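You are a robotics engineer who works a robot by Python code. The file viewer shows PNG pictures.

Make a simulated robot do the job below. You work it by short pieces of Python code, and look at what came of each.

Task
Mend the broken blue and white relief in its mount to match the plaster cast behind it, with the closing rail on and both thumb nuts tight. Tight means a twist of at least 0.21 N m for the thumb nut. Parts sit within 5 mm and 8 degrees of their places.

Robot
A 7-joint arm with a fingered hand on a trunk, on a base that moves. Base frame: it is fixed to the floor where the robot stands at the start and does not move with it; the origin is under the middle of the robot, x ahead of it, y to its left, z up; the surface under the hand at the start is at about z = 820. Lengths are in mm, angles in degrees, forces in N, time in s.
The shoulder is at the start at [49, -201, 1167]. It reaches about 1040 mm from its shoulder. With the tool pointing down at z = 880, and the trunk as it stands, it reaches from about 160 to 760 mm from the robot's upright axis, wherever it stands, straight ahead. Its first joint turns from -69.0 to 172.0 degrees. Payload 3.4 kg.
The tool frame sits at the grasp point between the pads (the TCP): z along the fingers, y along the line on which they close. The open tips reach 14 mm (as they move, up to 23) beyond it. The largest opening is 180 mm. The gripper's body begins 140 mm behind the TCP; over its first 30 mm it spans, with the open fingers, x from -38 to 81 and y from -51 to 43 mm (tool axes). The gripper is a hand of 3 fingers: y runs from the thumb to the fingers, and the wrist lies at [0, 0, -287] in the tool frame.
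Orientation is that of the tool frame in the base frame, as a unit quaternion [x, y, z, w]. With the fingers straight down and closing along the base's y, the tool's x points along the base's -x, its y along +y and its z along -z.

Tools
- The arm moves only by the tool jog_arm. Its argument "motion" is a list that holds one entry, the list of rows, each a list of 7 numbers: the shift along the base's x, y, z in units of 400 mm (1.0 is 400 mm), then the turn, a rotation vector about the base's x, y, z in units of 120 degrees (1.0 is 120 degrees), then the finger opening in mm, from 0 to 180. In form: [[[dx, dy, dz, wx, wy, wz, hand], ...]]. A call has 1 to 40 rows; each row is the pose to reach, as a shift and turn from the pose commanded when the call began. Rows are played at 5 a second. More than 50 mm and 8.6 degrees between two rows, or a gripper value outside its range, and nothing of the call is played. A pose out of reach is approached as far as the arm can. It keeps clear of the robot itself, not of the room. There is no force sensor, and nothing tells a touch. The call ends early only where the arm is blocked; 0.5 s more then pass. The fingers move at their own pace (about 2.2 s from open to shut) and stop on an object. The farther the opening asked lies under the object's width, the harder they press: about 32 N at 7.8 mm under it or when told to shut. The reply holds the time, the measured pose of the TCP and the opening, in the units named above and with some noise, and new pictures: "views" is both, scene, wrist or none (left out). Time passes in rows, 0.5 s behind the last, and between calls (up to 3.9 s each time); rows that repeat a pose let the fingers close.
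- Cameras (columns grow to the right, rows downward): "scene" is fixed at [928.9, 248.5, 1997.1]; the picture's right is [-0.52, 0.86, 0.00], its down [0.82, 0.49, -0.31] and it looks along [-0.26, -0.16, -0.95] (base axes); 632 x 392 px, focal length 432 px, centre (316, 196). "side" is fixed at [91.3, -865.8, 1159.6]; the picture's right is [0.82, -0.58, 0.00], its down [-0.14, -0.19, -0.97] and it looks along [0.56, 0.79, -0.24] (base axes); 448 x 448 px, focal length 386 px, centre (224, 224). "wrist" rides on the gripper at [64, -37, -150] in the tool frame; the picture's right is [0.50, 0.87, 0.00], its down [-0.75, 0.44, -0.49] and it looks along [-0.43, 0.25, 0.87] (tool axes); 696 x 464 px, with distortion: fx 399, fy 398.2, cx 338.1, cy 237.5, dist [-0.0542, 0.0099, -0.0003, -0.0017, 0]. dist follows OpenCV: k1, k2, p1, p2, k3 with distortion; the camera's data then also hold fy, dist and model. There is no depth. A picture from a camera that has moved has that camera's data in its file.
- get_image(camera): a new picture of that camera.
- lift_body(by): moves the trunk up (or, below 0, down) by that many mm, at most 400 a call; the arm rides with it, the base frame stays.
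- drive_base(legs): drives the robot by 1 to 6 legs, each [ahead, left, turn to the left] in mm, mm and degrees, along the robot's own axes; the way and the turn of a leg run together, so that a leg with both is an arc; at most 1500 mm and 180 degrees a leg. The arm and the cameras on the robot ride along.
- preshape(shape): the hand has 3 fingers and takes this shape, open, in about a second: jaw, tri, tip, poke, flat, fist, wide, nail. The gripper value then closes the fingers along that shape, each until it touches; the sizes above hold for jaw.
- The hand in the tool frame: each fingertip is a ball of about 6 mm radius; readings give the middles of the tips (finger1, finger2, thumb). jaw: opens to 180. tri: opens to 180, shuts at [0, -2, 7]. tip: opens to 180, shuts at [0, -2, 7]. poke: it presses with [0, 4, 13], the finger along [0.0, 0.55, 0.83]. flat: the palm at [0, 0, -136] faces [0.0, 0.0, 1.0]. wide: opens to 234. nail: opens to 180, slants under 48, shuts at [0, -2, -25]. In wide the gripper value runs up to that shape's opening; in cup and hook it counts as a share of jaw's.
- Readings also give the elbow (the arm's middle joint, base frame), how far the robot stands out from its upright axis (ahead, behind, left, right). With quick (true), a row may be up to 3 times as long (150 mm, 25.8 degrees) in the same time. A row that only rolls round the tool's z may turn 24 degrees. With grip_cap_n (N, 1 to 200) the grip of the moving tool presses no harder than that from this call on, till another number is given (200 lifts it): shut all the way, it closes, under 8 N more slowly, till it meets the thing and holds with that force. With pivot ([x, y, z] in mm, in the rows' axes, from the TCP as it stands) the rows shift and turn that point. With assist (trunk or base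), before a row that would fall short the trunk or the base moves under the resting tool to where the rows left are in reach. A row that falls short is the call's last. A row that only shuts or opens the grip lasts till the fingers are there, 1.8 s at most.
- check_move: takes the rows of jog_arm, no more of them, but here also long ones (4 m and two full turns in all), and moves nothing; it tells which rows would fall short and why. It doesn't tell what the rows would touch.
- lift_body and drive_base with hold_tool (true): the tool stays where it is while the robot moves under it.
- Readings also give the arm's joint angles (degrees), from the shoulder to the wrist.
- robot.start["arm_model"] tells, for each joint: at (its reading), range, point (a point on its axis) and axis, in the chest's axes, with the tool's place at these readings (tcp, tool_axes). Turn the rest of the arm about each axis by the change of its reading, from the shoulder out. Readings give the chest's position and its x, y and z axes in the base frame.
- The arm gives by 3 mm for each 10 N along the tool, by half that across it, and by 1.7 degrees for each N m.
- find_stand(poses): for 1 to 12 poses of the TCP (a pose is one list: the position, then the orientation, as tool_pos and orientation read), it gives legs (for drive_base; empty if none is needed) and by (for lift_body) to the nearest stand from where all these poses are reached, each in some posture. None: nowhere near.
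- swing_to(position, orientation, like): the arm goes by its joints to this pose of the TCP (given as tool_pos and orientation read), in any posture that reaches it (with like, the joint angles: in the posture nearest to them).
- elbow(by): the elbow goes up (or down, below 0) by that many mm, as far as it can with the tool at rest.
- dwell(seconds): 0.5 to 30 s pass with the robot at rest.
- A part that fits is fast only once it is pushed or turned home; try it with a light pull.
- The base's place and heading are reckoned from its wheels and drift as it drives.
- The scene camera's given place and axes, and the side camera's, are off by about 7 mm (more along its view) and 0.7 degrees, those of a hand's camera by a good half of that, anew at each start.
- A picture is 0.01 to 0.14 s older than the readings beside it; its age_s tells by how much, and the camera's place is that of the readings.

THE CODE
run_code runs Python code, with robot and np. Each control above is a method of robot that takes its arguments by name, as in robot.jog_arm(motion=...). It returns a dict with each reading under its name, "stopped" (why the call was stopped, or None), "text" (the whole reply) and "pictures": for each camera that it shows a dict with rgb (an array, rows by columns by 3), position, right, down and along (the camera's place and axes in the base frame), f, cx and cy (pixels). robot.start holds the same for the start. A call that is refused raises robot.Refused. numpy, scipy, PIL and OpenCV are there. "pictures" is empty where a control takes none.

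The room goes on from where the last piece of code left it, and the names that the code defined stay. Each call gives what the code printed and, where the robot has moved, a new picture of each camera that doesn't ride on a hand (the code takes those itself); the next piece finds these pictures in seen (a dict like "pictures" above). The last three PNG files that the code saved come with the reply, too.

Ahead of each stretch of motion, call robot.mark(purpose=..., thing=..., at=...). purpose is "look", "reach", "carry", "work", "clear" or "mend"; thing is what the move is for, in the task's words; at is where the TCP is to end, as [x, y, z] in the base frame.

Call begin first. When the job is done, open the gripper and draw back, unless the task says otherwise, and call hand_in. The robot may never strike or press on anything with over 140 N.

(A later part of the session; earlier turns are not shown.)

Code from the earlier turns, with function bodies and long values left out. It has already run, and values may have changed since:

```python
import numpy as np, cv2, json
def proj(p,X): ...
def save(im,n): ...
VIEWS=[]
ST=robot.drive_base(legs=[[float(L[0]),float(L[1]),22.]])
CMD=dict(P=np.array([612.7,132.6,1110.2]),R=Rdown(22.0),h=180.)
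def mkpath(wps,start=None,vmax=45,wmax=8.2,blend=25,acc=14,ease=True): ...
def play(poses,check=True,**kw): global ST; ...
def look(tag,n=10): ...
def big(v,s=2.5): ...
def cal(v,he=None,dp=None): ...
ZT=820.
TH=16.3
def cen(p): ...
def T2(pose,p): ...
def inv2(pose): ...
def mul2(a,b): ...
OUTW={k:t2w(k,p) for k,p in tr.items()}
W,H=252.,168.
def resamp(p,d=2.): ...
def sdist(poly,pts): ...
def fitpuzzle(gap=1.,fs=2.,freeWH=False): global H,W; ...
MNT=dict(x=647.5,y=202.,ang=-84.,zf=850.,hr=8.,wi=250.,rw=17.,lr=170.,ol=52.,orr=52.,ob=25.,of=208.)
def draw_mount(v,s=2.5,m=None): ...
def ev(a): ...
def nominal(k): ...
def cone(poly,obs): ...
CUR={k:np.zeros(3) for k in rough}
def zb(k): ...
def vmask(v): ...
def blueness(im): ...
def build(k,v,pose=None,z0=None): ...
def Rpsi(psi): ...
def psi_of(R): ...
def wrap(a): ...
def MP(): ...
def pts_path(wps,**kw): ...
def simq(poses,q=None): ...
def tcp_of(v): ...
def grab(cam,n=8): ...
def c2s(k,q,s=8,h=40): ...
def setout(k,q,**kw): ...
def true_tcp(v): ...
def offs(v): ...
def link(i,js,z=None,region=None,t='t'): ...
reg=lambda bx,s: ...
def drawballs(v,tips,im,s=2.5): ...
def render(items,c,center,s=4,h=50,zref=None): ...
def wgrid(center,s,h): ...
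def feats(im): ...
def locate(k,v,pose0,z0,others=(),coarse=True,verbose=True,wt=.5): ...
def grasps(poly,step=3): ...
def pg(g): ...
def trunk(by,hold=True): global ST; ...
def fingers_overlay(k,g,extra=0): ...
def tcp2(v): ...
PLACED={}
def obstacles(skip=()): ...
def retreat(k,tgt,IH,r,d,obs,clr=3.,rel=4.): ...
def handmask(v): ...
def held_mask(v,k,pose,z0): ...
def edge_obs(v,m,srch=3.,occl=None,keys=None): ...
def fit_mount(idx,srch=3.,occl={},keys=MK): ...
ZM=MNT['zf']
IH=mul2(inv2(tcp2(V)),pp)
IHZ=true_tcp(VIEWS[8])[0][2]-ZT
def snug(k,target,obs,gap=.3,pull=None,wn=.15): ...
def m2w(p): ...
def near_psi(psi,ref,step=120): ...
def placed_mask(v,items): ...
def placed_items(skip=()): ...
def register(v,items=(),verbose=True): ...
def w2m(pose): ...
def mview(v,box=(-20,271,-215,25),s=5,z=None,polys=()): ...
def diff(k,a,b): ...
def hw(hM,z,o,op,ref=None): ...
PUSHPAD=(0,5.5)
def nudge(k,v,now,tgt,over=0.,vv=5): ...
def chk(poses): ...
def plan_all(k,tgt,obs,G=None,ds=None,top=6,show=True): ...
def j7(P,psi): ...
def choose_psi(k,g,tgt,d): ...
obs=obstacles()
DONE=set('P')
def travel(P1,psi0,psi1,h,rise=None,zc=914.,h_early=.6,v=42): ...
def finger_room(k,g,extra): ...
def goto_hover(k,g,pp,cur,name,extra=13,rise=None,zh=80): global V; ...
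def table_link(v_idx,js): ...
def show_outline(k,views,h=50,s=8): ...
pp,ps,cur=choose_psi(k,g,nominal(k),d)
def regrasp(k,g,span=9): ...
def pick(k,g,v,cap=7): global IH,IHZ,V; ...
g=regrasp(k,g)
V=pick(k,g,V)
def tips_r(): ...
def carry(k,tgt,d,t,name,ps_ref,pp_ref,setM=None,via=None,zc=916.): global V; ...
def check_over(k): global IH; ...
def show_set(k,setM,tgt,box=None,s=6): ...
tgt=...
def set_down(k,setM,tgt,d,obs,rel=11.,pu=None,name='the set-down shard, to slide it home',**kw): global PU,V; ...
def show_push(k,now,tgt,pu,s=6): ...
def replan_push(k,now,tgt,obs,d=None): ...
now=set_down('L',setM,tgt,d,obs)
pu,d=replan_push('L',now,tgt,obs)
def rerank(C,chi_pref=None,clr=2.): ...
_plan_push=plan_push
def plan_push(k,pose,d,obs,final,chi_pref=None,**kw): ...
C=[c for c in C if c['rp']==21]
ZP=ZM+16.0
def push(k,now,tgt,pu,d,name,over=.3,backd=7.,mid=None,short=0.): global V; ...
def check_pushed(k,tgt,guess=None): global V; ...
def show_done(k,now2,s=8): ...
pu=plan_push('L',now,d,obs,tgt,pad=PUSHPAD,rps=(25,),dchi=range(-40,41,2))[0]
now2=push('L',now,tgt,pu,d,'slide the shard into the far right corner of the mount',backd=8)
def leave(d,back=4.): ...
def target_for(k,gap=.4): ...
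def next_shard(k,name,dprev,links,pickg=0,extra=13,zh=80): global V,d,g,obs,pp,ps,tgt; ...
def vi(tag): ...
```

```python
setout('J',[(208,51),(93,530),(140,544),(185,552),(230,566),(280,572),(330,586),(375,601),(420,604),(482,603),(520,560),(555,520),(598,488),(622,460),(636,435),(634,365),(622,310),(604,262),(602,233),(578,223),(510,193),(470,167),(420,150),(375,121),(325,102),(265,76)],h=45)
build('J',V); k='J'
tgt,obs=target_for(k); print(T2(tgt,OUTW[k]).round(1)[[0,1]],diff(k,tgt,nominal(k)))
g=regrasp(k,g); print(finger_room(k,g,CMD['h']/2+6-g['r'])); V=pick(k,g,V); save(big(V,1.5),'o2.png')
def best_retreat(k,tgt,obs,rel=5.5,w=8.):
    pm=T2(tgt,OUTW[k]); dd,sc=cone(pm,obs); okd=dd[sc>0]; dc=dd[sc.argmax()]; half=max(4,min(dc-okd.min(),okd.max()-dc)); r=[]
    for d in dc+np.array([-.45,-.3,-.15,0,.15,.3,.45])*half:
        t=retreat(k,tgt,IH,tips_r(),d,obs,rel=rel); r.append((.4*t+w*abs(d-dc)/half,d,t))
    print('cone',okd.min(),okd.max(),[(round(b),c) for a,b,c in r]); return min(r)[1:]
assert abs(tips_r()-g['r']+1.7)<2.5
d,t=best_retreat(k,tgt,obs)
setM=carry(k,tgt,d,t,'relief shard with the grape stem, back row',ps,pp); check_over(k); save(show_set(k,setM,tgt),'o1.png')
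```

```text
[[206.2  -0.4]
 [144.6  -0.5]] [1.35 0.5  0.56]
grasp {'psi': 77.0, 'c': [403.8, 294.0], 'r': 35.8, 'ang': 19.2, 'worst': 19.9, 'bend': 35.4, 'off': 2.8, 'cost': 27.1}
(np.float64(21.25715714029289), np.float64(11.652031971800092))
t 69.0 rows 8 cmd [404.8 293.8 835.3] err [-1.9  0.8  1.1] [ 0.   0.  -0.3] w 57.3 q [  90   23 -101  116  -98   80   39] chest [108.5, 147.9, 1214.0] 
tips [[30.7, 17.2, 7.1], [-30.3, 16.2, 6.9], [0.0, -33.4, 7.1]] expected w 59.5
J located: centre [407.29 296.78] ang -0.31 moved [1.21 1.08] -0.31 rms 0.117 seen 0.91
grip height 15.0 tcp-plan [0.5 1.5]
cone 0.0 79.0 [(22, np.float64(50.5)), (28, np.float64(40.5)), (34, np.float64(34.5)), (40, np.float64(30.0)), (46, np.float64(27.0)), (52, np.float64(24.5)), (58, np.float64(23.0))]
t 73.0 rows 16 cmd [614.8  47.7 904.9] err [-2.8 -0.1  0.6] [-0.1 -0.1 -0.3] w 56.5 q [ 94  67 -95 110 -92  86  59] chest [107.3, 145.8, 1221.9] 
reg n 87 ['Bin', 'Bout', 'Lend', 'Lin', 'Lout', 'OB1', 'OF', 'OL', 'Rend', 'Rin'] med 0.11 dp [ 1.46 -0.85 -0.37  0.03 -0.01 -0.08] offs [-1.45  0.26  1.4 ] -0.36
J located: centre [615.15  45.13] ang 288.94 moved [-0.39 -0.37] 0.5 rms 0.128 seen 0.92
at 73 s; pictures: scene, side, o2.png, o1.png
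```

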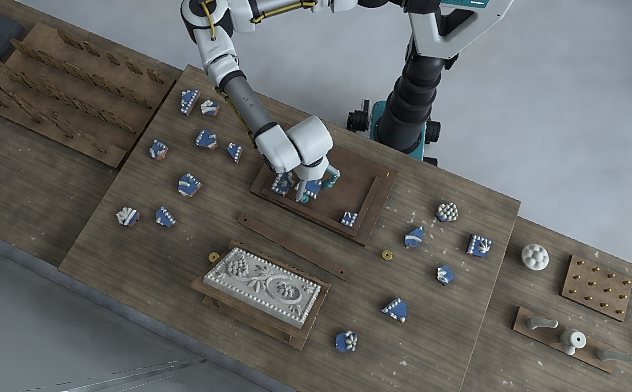

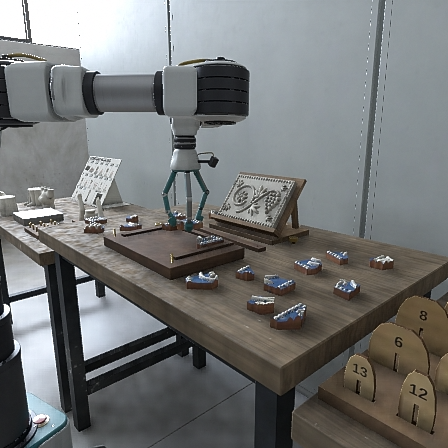

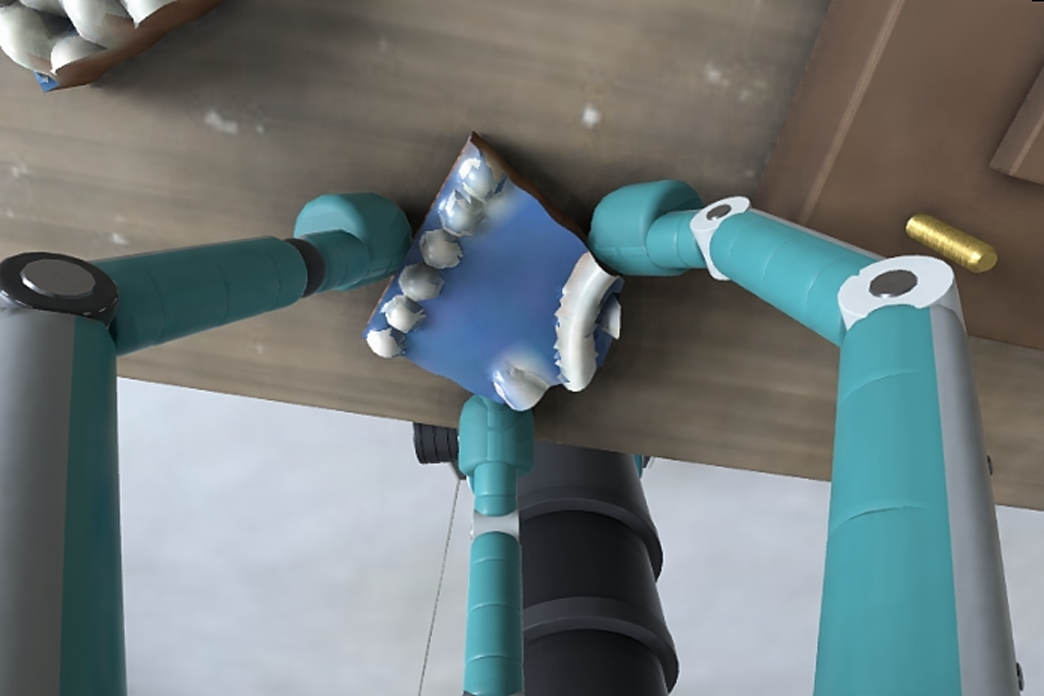

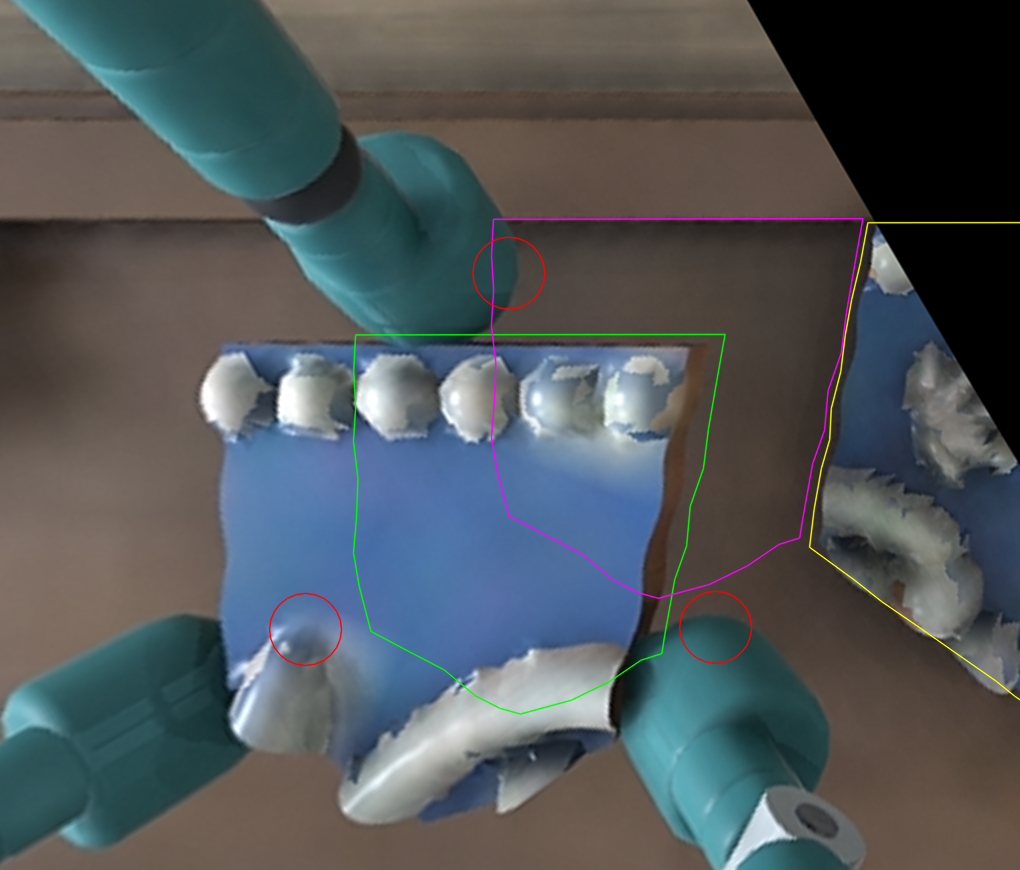

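```python
def place(k,setM,tgt,d,obs,name,over=.8,rps=(14,17,20,23,26),**kw):
    global pu,now
    now=set_down(k,setM,tgt,d,obs,rps=rps,**kw)
    dv=diff(k,now,setM); pu,d2=replan_push(k,now,tgt,obs); save(show_push(k,now,tgt,pu),'o2.png')
    assert np.abs(dv[:2]).max()<2.5 and abs(dv[2])<3 and pu['cost']<22 and pu['cl']>1,'check the push'
    now2=push(k,now,tgt,pu,d2,name,over=over); save(show_done(k,now2),'o1.png'); return now2,d2
now2,d=place(k,setM,tgt,d,obs,'slide the shard against its neighbour and the back rail')
```

```text
push {'hc': [113.5, -65.9], 'chi': 24.0, 'rp': 26, 'worst': 6.8, 'inc': 32.9, 'bend': 0, 'lat': [24.6, -14.6], 'cl': 14.300000190734863, 'cost': -12.0}
t 75.4 rows 7 cmd [614.9  49.  864.7] err [-1.4  0.2  0.3] [-0.1 -0.1 -0.2] w 67.7 q [ 90  67 -96 109 -94  82  59] chest [107.2, 145.9, 1222.0] 
t 77.2 rows 6 cmd [590.6  85.4 904.1] err [-2.8  1.2  1.6] [-0.1 -0.1 -0.1] w 42.1 q [ 94  63 -95 113 -92  86  73] chest [107.2, 146.0, 1219.8] 
tips r [24.7 25.5 26.4]
reg n 69 ['Bin', 'Bout', 'Lend', 'Lin', 'Lout', 'OB1', 'OF', 'OL'] med 0.07 dp [ 0.18 -0.54  1.01 -0.04  0.04 -0.07] offs [-1.65  0.6   1.79] -0.18
J located: centre [615.02  47.25] ang -71.04 moved [-0.18  0.81] 0.15 rms 0.103 seen 0.92
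vs plan [-0.82 -0.11  0.15] to go [23.8  19.39 -0.15]
d 39.2 {'hc': [112.7, -65.9], 'chi': 24.0, 'rp': 26, 'worst': 7.8, 'inc': 33.2, 'bend': 0, 'lat': [24.3, -15.1], 'cl': 14.0, 'cost': -11.6}
start room [ 5.2  6.1 35.5] [38.5 69.3 65.4]
t 79.9 rows 10 cmd [617.2  59.2 865.7] err [-2.  -0.3  1.6] [ 0.1  0.2 -0.4] w 39.7 q [ 90  65 -96 109 -94  82  67] chest [107.1, 146.0, 1219.8] 
reg n 59 ['Bin', 'Bout', 'Lend', 'Lin', 'Lout', 'OB1', 'OF', 'OL', 'Rin'] med 0.21 dp [ 0.61  0.65  0.39  0.07 -0.05 -0.11] offs [-1.4  -0.04  2.57] -0.29
J located: centre [636.26  23.32] ang -71.14 moved [-0.24 -1.99] 0.06 rms 0.092 seen 0.84
to go [-1.96  0.42 -0.06] gap -1.98 tips r [26.9 26.9 26.4]
at 80 s; pictures: scene, side, o2.png, o1.png
```

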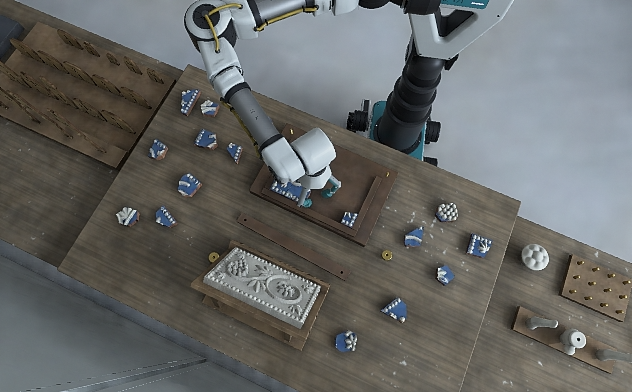

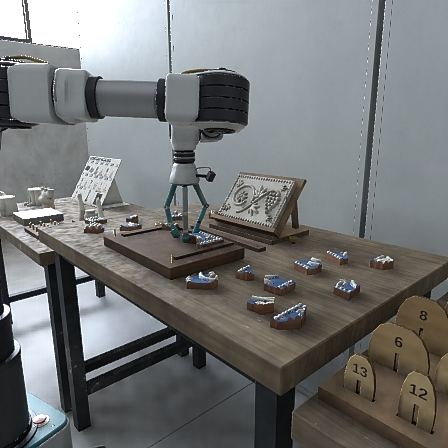

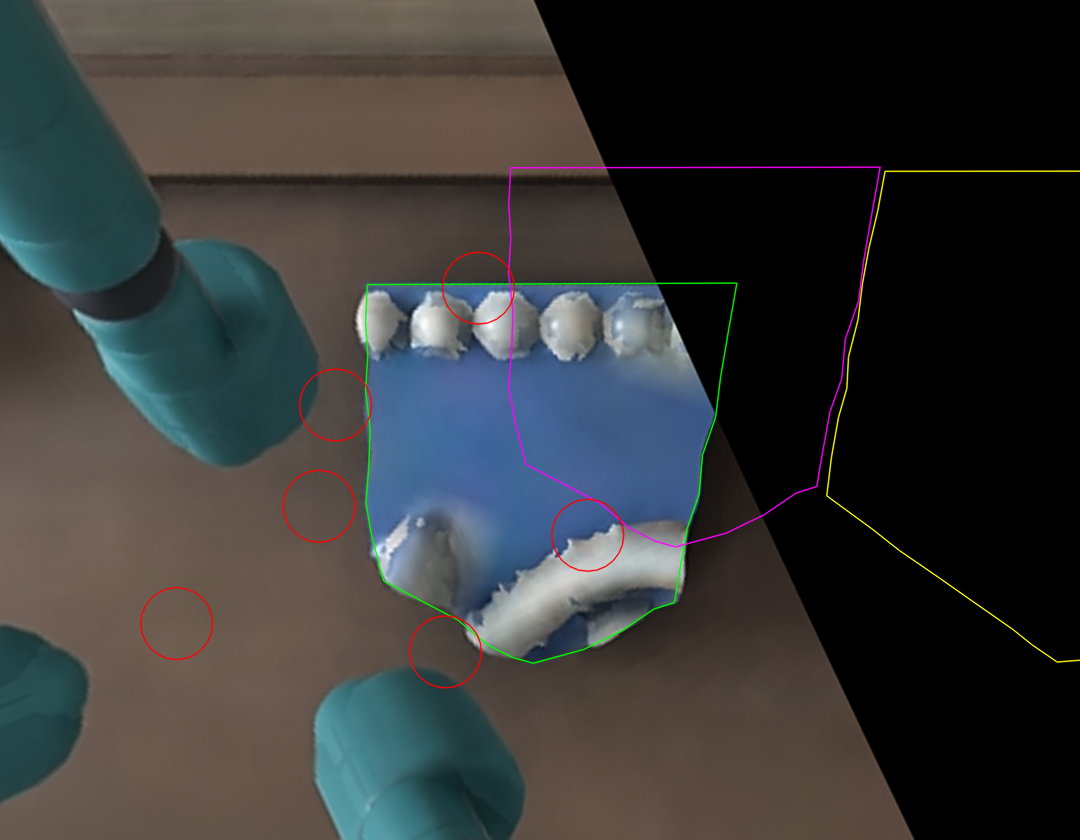

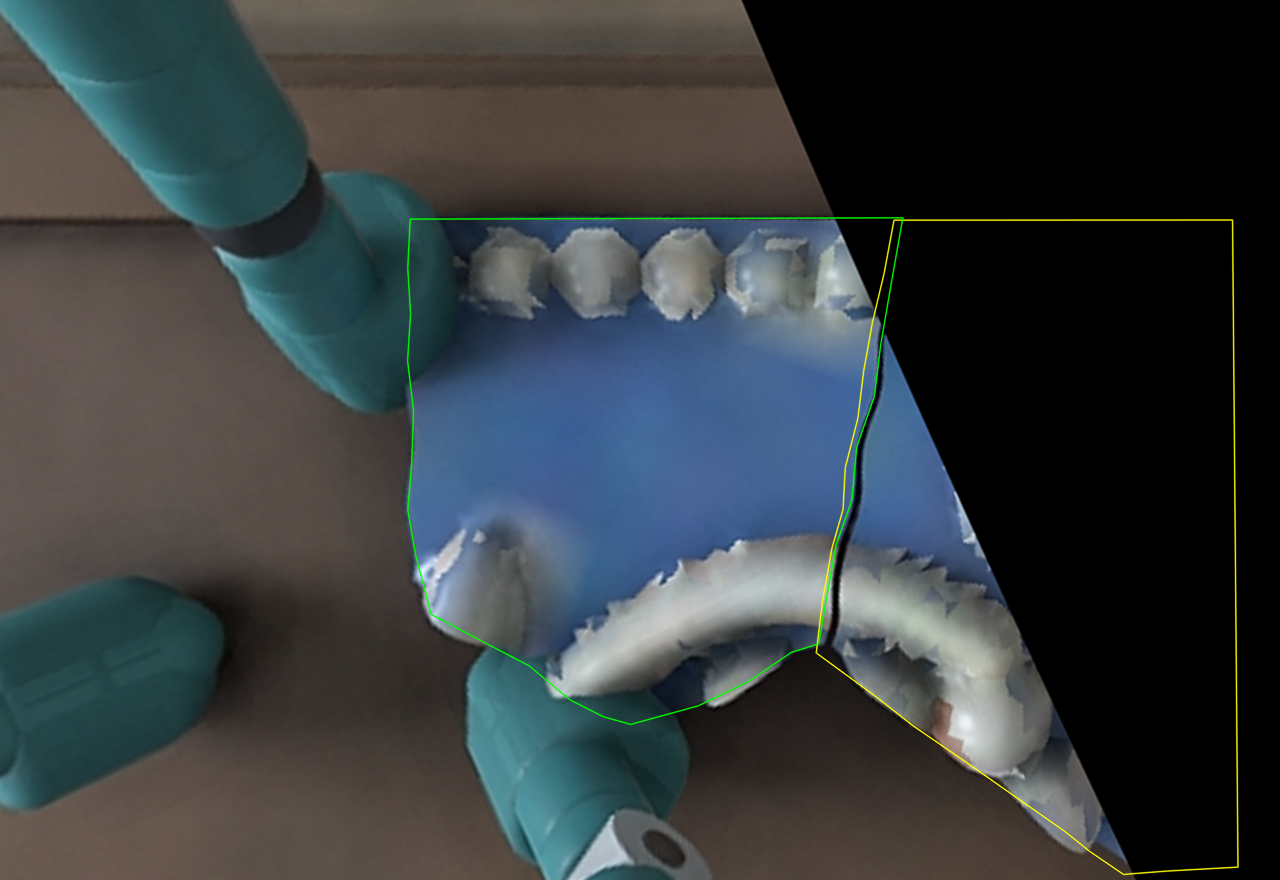

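```python
PLACED['J']=now2; DONE.add('J'); PLACED['L']=PLACED['L']+[1.3,0.2,0]
def seen_frac(k,v,pose,z0):
    o=resamp(OUTW[k],3.); c0=cen(OUTW[k]); pts=T2(pose,np.vstack([o,(o+c0)/2])); c=cal(v); X=np.c_[pts,np.full(len(pts),z0+TH)]; d=X-c['position']
    u=proj(c,X); ok=(d@c['along']>.6*np.linalg.norm(d,axis=1))&(u[:,0]>=0)&(u[:,0]<695)&(u[:,1]>=0)&(u[:,1]<463); ok[ok]&=vmask(v)[u[ok,1].astype(int),u[ok,0].astype(int)]==0
    return ok.mean(),np.degrees(np.arctan2(np.linalg.norm(d.mean(0)[:2]),-d.mean(0)[2]))
def update_placed(v,extra=(),minf=.7,maxang=38,held=None,apply=True):
    out={}
    vv=dict(v)
    if held is not None: vv['mask']=vmask(v)|placed_mask(v,[held])
    for j,p in list(PLACED.items()):
        f,a=seen_frac(j,vv,mul2(MP(),p),ZM)
        if f<minf or a>maxang: continue
        q=w2m(locate(j,vv,mul2(MP(),p),ZM,others=placed_items([j])+list(extra),coarse=False,verbose=False)); out[j]=diff(j,q,p).tolist()
        if apply and np.abs(out[j]).max()<4: PLACED[j]=q
    print('placed moved',out)
def refit():
    global W,H
    fitpuzzle(.8,1.,True)
refit()
next_shard('E','small triangular relief shard, back row',d,(0,))
save(show_outline('E',[V,VIEWS[0]],h=40),'o1.png'); save(big(V,2),'o2.png')
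```

```text
W,H 245.6762817084154 167.50831662962332 median abs 0.3711629282215698 rms 0.7887059810611743 mean 0.034080568056380094
E cone 91.0 180.0 centre 135.0
   27.1 t 27.5 d 135 {'psi': 96.0, 'c': [616.0, -210.3], 'r': 22.5, 'ang': 12.8, 'worst': 12.8, 'bend': 3.9, 'off': 3.5, 'cost': 16.1}
   28.5 t 28.0 d 135 {'psi': 98.0, 'c': [616.1, -210.5], 'r': 22.6, 'ang': 13.8, 'worst': 13.8, 'bend': 4.7, 'off': 3.5, 'cost': 17.3}
   28.8 t 27.5 d 135 {'psi': 94.0, 'c': [616.2, -210.0], 'r': 22.5, 'ang': 14.8, 'worst': 14.8, 'bend': 3.0, 'off': 3.2, 'cost': 17.8}
   30.5 t 27.5 d 135 {'psi': 92.0, 'c': [616.3, -209.7], 'r': 22.5, 'ang': 16.8, 'worst': 16.8, 'bend': 2.1, 'off': 3.0, 'cost': 19.5}
yaw options [(np.float64(237.0), np.float64(216.0), np.float64(112.0), np.float64(119.0))] j7=0 at 146 189
room [39.8 12.6]
t 84.1 rows 18 cmd [ 617.8 -211.5  900. ] err [-0.9 -1.   0.4] [ 0.1  0.  -0.2] w 58.0 q [ 90  99 -91 104 -91  86 -69] chest [106.0, 143.3, 1219.3] 
tips r [35.8 35.5 34.3]
table matches 36 dp [ 1.67  0.41 -0.05 -0.   -0.09 -0.  ] offs [0.39 0.5  1.1 ]
E located: centre [ 619.68 -207.6 ] ang 0.03 moved [0.59 0.98] 0.03 rms 0.19 seen 1.0
at 84 s; pictures: scene, side, o1.png, o2.png
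```

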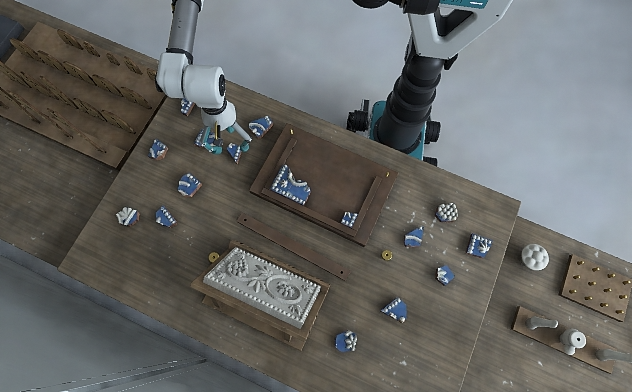

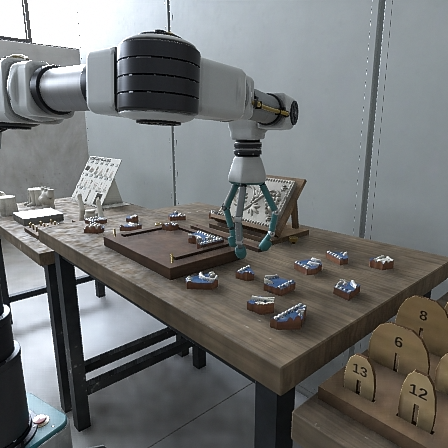

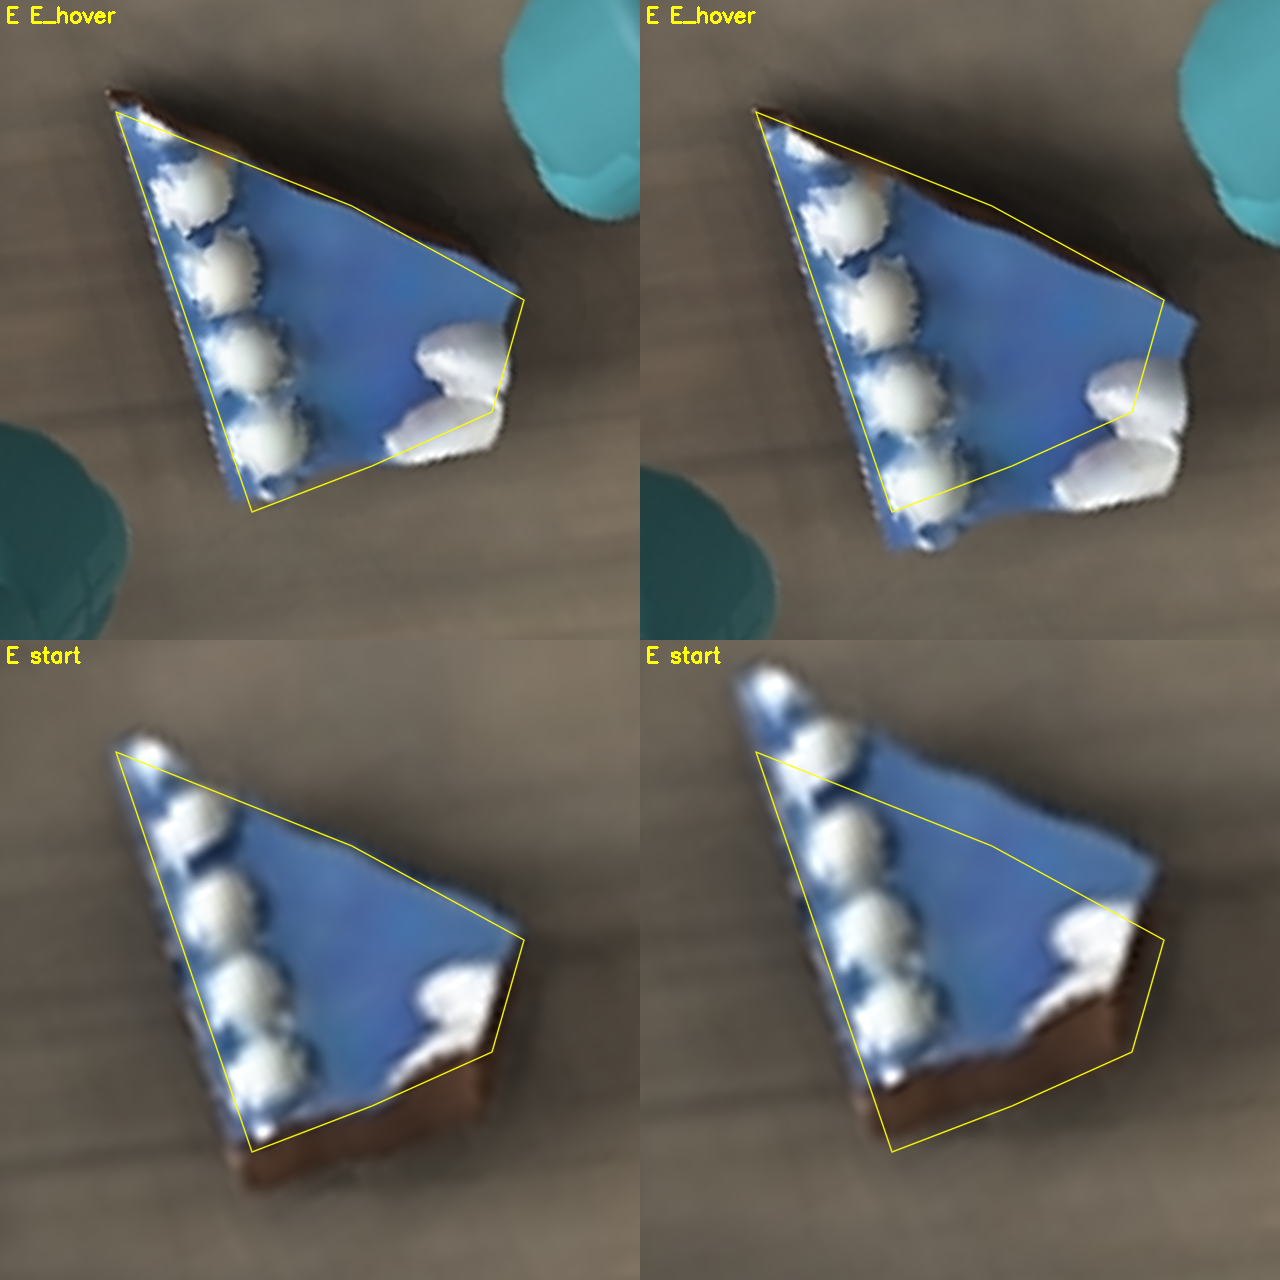

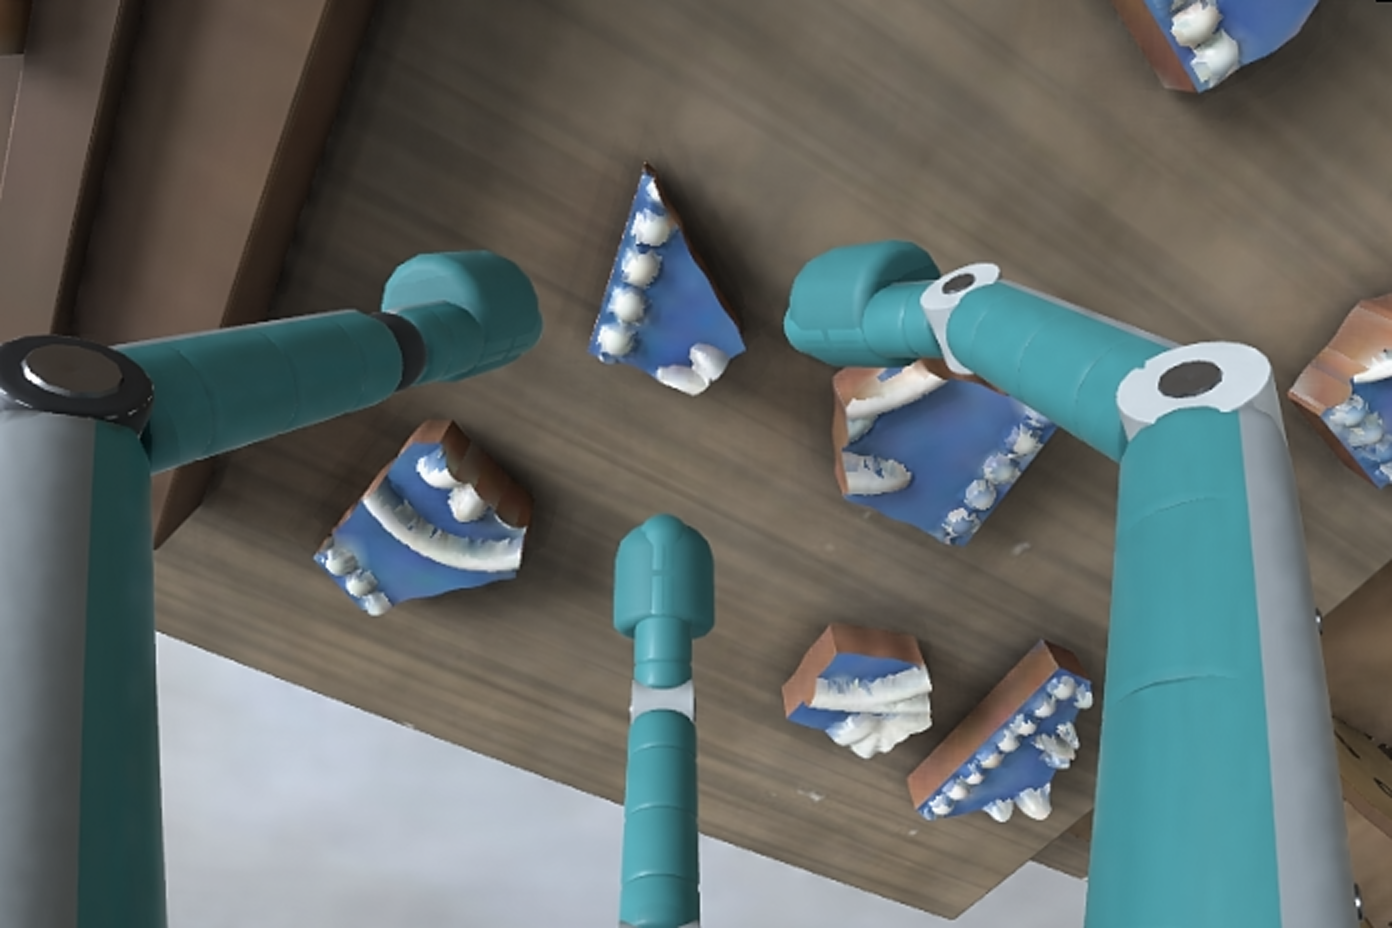

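```python
setout('E',[(109,105),(231,500),(275,491),(315,474),(350,465),(390,460),(440,445),(483,425),(498,370),(503,320),(520,291),(470,260),(420,244),(350,208),(310,199),(250,167),(200,145),(150,122)])
def fetch(k,name,refit_=True,gap=.4,via=None,span=9):
    global tgt,obs,g,V,d,t,setM
    build(k,V)
    if refit_: refit()
    tgt,obs=target_for(k,gap); print('target vs nominal',diff(k,tgt,nominal(k)))
    g=regrasp(k,g,span); room=finger_room(k,g,CMD['h']/2+6-g['r']); print('room',np.round(room,1)); assert min(room)>5
    V=pick(k,g,V); save(big(V,1.5),'o2.png')
    assert abs(tips_r()-g['r']+1.7)<2.5,'grip differs'
    d,t=best_retreat(k,tgt,obs)
    setM=carry(k,tgt,d,t,name,ps,pp,via=via); check_over(k)
    update_placed(V,held=(k,mul2(tcp2(V),IH),true_tcp(V)[0][2]-IHZ)); save(show_set(k,setM,tgt),'o1.png')
def pick(k,g,v,cap=7):
    global V,IH,IHZ
    o,op=offs(v); cw=T2(CUR[k],g['c']); psi=near_psi(g['psi']+CUR[k][2],psi_of(CMD['R']))
    Pg=np.r_[cw,ZT+16.8]-o; Rg=Rpsi(psi-op); h=CMD['h']
    path=mkpath([dict(P=Pg+[0,0,36],R=Rg,v=18),dict(P=Pg,v=10)],blend=10)
    play(path+[(Pg,Rg,h),(Pg,Rg,2*(g['r']-6)-11)],grip_cap_n=cap)
    print('tips',ST['fingertips'],'expected w',round(2*(g['r']-6),1))
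    V=look(k+'_grip'); P,R=true_tcp(V); IHZ=np.mean([16.5,P[2]-ZT,ST['tool_pos'][2]-ZT])
    V['dp']=np.r_[0,0,ZT+IHZ-P[2],0,0,0]
    pp=locate(k,V,CUR[k],ZT,coarse=True); IH=mul2(inv2(tcp2(V)),pp); print('grip height',round(IHZ,1),'tcp-plan',(P[:2]-cw).round(1)); return V
k='E'; fetch(k,'small triangular relief shard, back row')
```

```text
W,H 245.70549618795678 167.57993295833387 median abs 0.3567863953433704 rms 0.7578344535060058 mean 0.02728804665126689
target vs nominal [-1.69  1.07 -0.82]
grasp {'psi': 87.0, 'c': [616.3, -208.0], 'r': 23.1, 'ang': 20.2, 'worst': 20.2, 'bend': 7.7, 'off': 2.9, 'cost': 23.6}
room [36.8 11.8]
t 87.4 rows 9 cmd [ 615.9 -208.5  837.2] err [-0.9 -0.6  0.3] [-0.2 -0.1  0.1] w 30.5 q [ 84  97 -96 103 -93  76 -59] chest [106.1, 143.3, 1219.2] 
tips [[19.8, 11.0, 6.5], [-17.8, 10.1, 6.9], [-0.4, -20.9, 6.8]] expected w 34.2
E located: centre [ 618.66 -208.48] ang -0.12 moved [-0.49 -0.66] -0.12 rms 0.107 seen 0.82
grip height 16.4 tcp-plan [-1.4 -0.5]
cone 89.0 180.0 [(114, np.float64(24.0)), (120, np.float64(24.0)), (127, np.float64(24.5)), (134, np.float64(27.0)), (141, np.float64(30.5)), (148, np.float64(36.0)), (154, np.float64(44.5))]
t 92.0 rows 20 cmd [621.9 128.5 906.4] err [0.8 0.1 1. ] [-0.1  0.1  0.1] w 29.6 q [ 95  55 -95 105 -90  86  86] chest [108.1, 145.8, 1216.7] 
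reg n 62 ['Bin', 'Bout', 'Lend', 'Lin', 'Lout', 'OB1', 'OF', 'OL'] med 0.11 dp [-0.49  0.13  0.94  0.03  0.01 -0.04] offs [-0.19  0.69  1.18] -0.01
E located: centre [620.81 125.83] ang 257.5 moved [-0.19  0.31] -0.68 rms 0.202 seen 0.82
placed moved {}
at 92 s; pictures: scene, side, o2.png, o1.png
```

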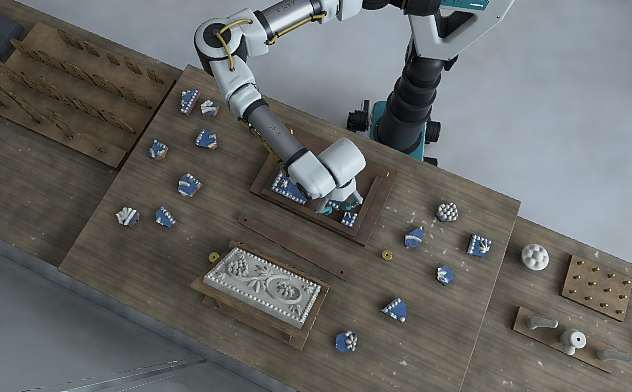

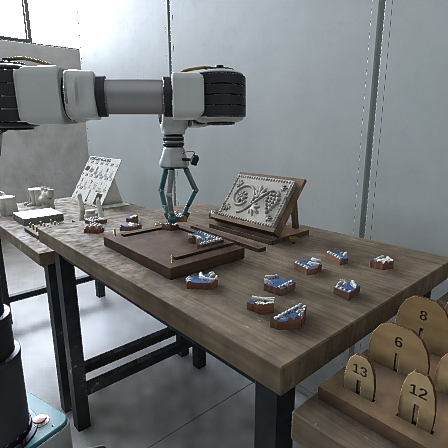

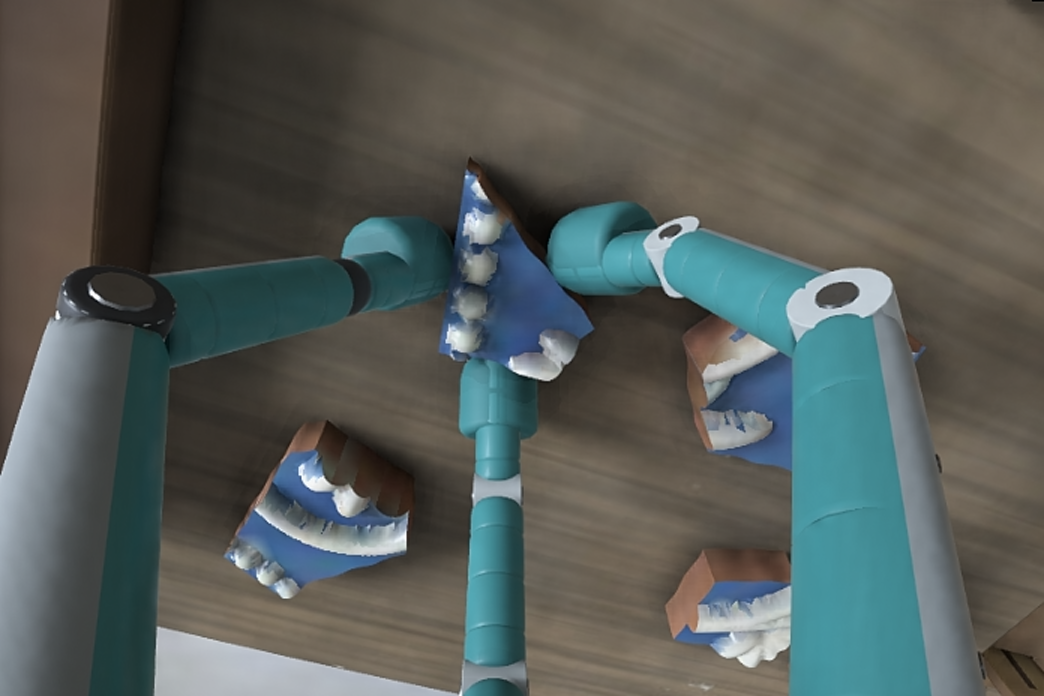

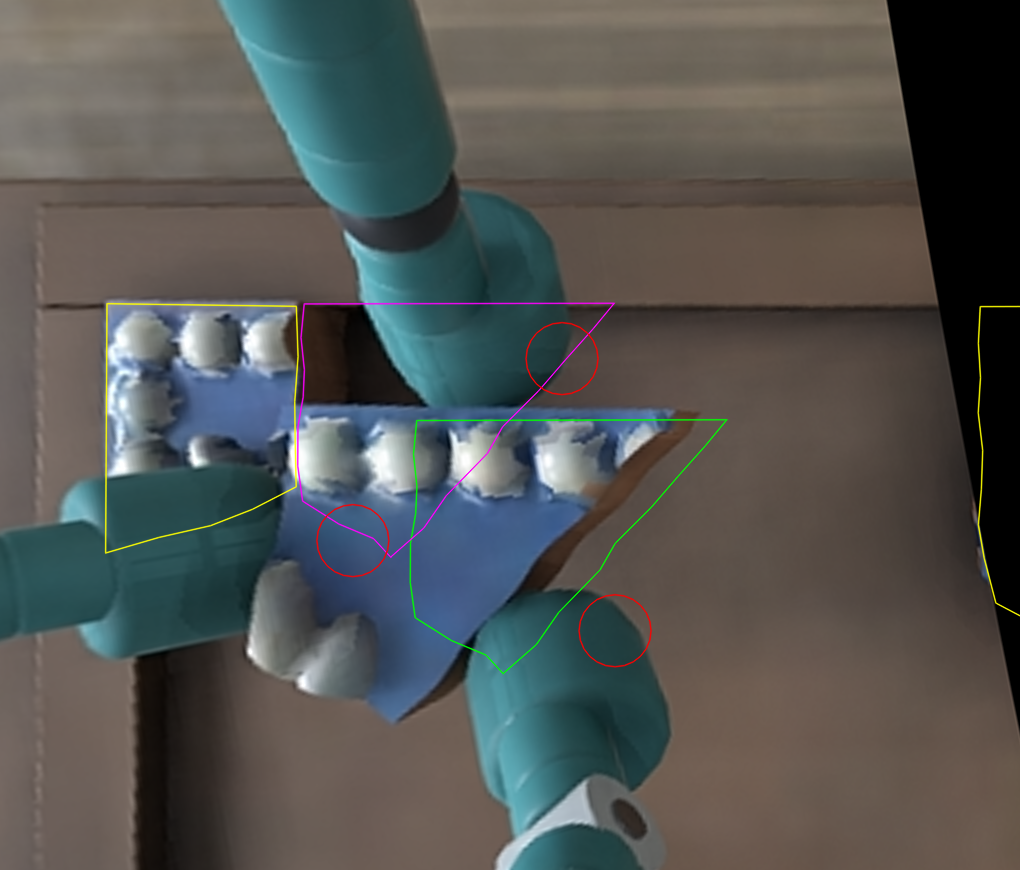

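```python
now2,d=place(k,setM,tgt,d,obs,'slide the shard against its neighbour and the back rail',over=.4)
update_placed(V,extra=[(k,mul2(MP(),now2),ZM)])
```

```text
push {'hc': [94.2, -50.2], 'chi': 138.0, 'rp': 14, 'worst': 5.8, 'inc': 5.8, 'bend': 0, 'lat': [6.5, -17.6], 'cl': 10.600000381469727, 'cost': -5.3}
t 94.6 rows 7 cmd [620.5 128.7 866.4] err [-1.3  0.7  1.6] [ 0.   0.2 -0.1] w 40.4 q [ 91  55 -96 104 -93  83  86] chest [108.1, 145.8, 1216.7] 
t 96.4 rows 6 cmd [603.6  96.9 904.3] err [-1.3 -1.4  1.5] [-0.2 -0.1 -0.2] w 18.5 q [ 94  61 -94 110 -91  87  78] chest [107.9, 145.5, 1216.7] 
tips r [11.2 10.8 11.6]
reg n 60 ['Bin', 'Bout', 'Lend', 'Lin', 'Lout', 'OB1', 'OF', 'OL'] med 0.12 dp [-0.2  -0.51  0.43  0.02  0.04 -0.01] offs [-1.19 -0.48  2.2 ] -0.29
E located: centre [617.83 127.18] ang -102.97 moved [-1.56  1.15] -1.15 rms 0.136 seen 0.33
vs plan [-1.29 -1.45 -1.15] to go [-17.47  20.87   1.15]
d 129.9 {'hc': [87.5, -58.2], 'chi': 140.0, 'rp': 14, 'worst': 5.1, 'inc': 5.1, 'bend': 2.1, 'lat': [13.4, -10.2], 'cl': 16.600000381469727, 'cost': -13.3}
start room [ 6.5  6.5 27.3] [53.5 43.7 45.6]
t 98.9 rows 10 cmd [619.9 127.7 865.3] err [-3.8 -2.5  0.8] [-0.2  0.2 -0.2] w 15.9 q [ 92  55 -96 105 -93  83  75] chest [108.2, 145.4, 1215.2] 
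reg n 55 ['Bin', 'Bout', 'Lend', 'Lin', 'Lout', 'OB1', 'OF', 'OL'] med 0.12 dp [ 0.76 -0.28  0.66 -0.    0.02 -0.06] offs [-2.8  -2.6   2.26] -0.31
E located: centre [637.67 147.36] ang -102.16 moved [0.63 0.89] -0.34 rms 0.099 seen 0.48
to go [ 0.83 -0.71  0.34] gap -0.85 tips r [13.8 13.7 12.3]
placed moved {}
at 99 s; pictures: scene, side, o2.png, o1.png
```

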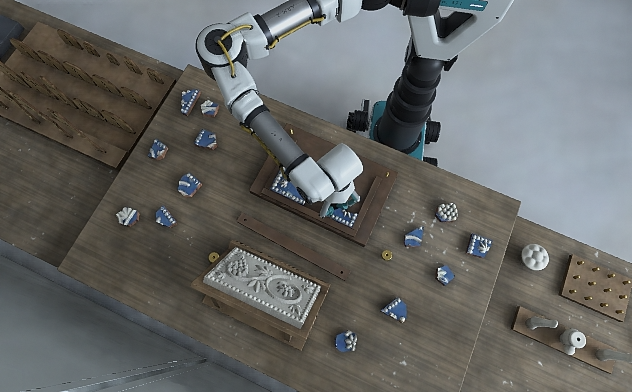

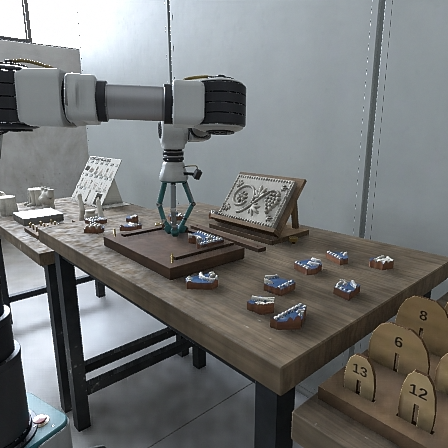

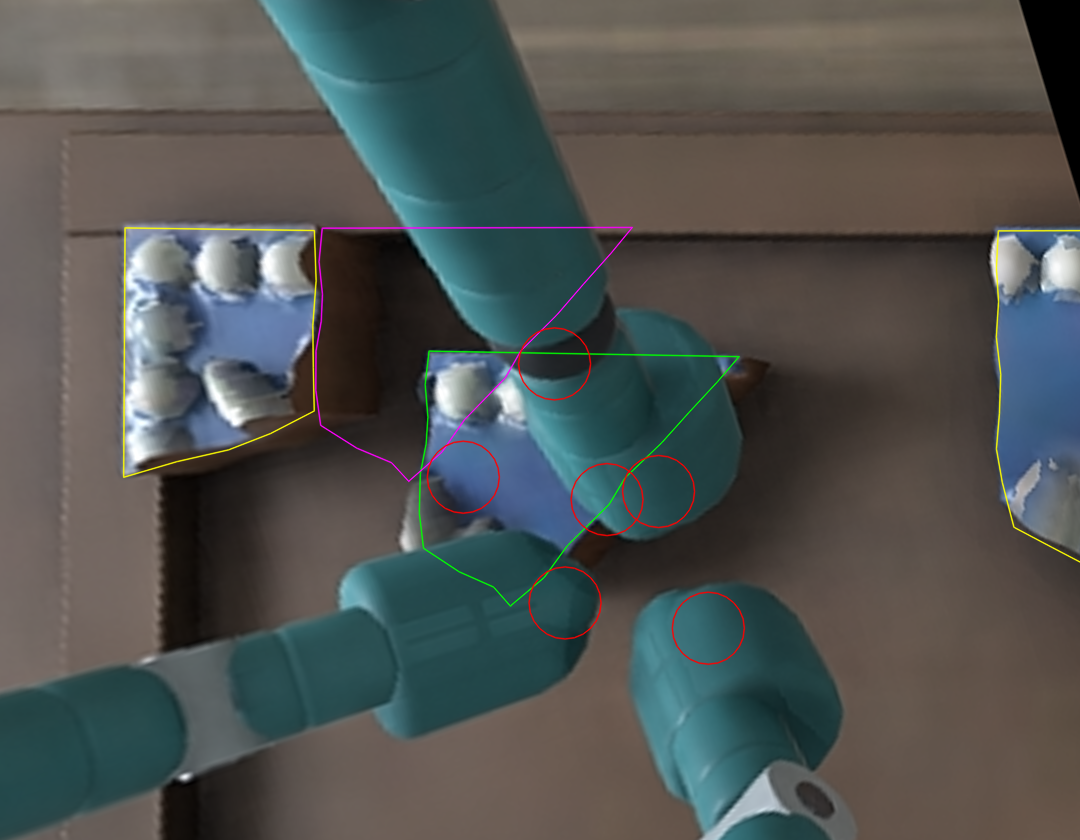

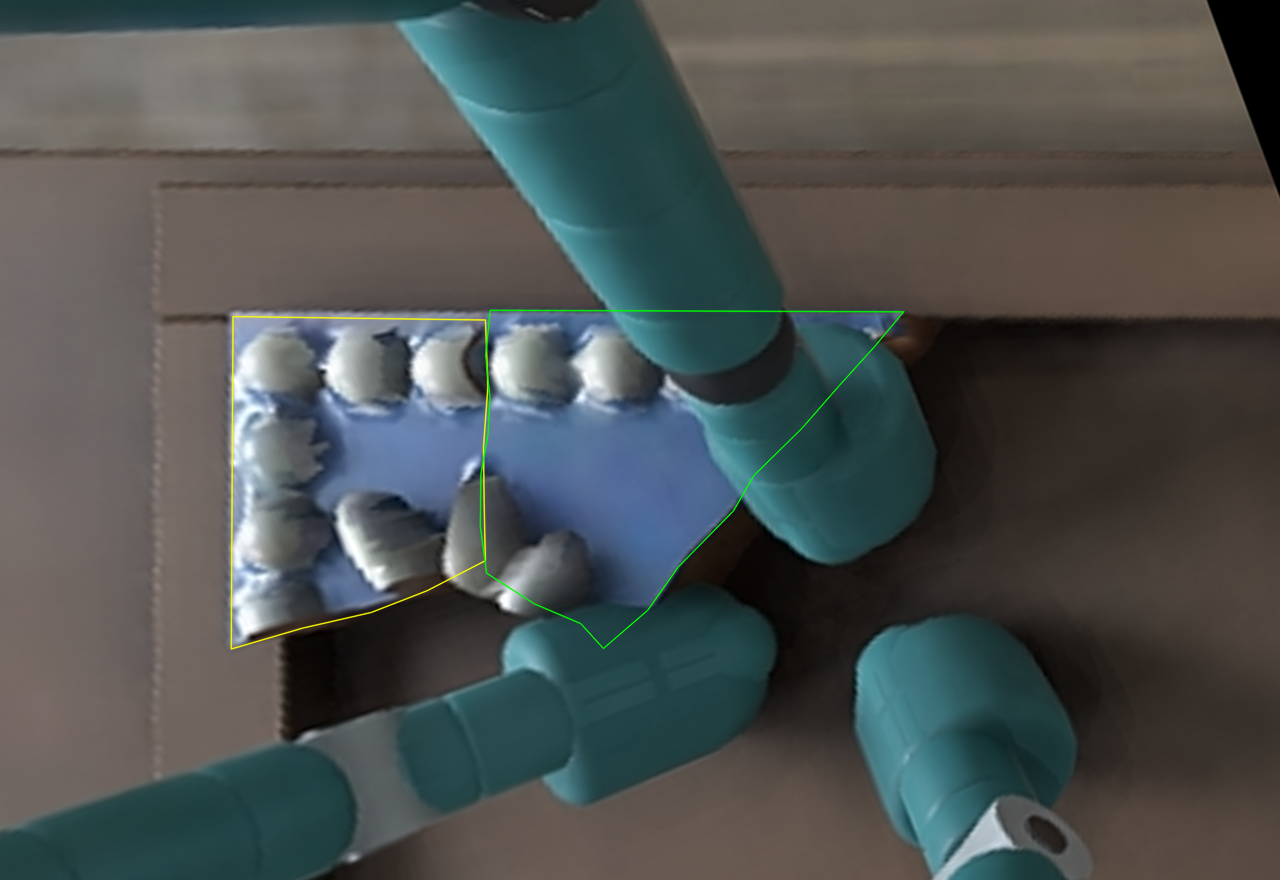

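```python
PLACED['E']=snug('E',now2,obstacles(),.15); DONE.add('E'); print(diff('E',PLACED['E'],now2))
OFF=np.array([-1.2,.4,1.5])
def leave(d,back=5.):
    e=np.r_[ev(d+MNT['ang']),0]; return [dict(P=CMD['P']-back*e,v=8,b=2),dict(P=CMD['P']-(back+2)*e+[0,0,50],v=25,b=14)]
next_shard('D','relief shard with the upper leaf tip, back row',d,(0,vi('E_hover')))
save(show_outline('D',[V,VIEWS[0]],h=45),'o1.png'); save(big(V,2),'o2.png')
```

```text
[ 0.73 -0.53  0.33]
D cone 40.0 87.0 centre 64.0
   39.6 t 22.0 d 64 {'psi': 48.0, 'c': [631.4, -301.6], 'r': 34.1, 'ang': 28.7, 'worst': 30.1, 'bend': 7.0, 'off': 0.4, 'cost': 30.8}
   39.6 t 22.0 d 64 {'psi': 50.0, 'c': [631.9, -301.6], 'r': 34.2, 'ang': 29.4, 'worst': 30.5, 'bend': 1.0, 'off': 0.9, 'cost': 30.8}
   41.6 t 22.0 d 64 {'psi': 52.0, 'c': [632.6, -301.6], 'r': 34.3, 'ang': 31.4, 'worst': 31.7, 'bend': 0.2, 'off': 1.5, 'cost': 32.8}
   43.5 t 22.0 d 64 {'psi': 46.0, 'c': [630.8, -301.7], 'r': 34.1, 'ang': 30.7, 'worst': 30.7, 'bend': 24.7, 'off': 0.4, 'cost': 34.7}
yaw options [(np.float64(160.0), np.float64(48.0), np.float64(132.0), np.float64(117.0)), (np.float64(178.0), np.float64(168.0), np.float64(252.0), np.float64(117.0))] j7=0 at 131 184
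room [45.1 11.2]
t 102.3 rows 15 cmd [ 632.6 -302.   900. ] err [-1.5  1.   1.2] [0.1 0.1 0.1] w 81.5 q [ 89 103 -89  94 -90  86  84] chest [108.0, 144.5, 1211.8] 
tips r [47.1 47.  47. ]
code12:6: RuntimeWarning: overflow encountered in cast
  uv=proj(p,P).astype(np.float32); uv[(zz<1)|(rr>1.4)]=-100
table matches 40 dp [ 0.24  1.7   0.71 -0.01 -0.01  0.04] offs [-0.62  2.82  1.91]
D located: centre [ 631.42 -301.13] ang 0.39 moved [0.3  0.77] 0.39 rms 0.182 seen 1.0
at 102 s; pictures: scene, side, o1.png, o2.png
```

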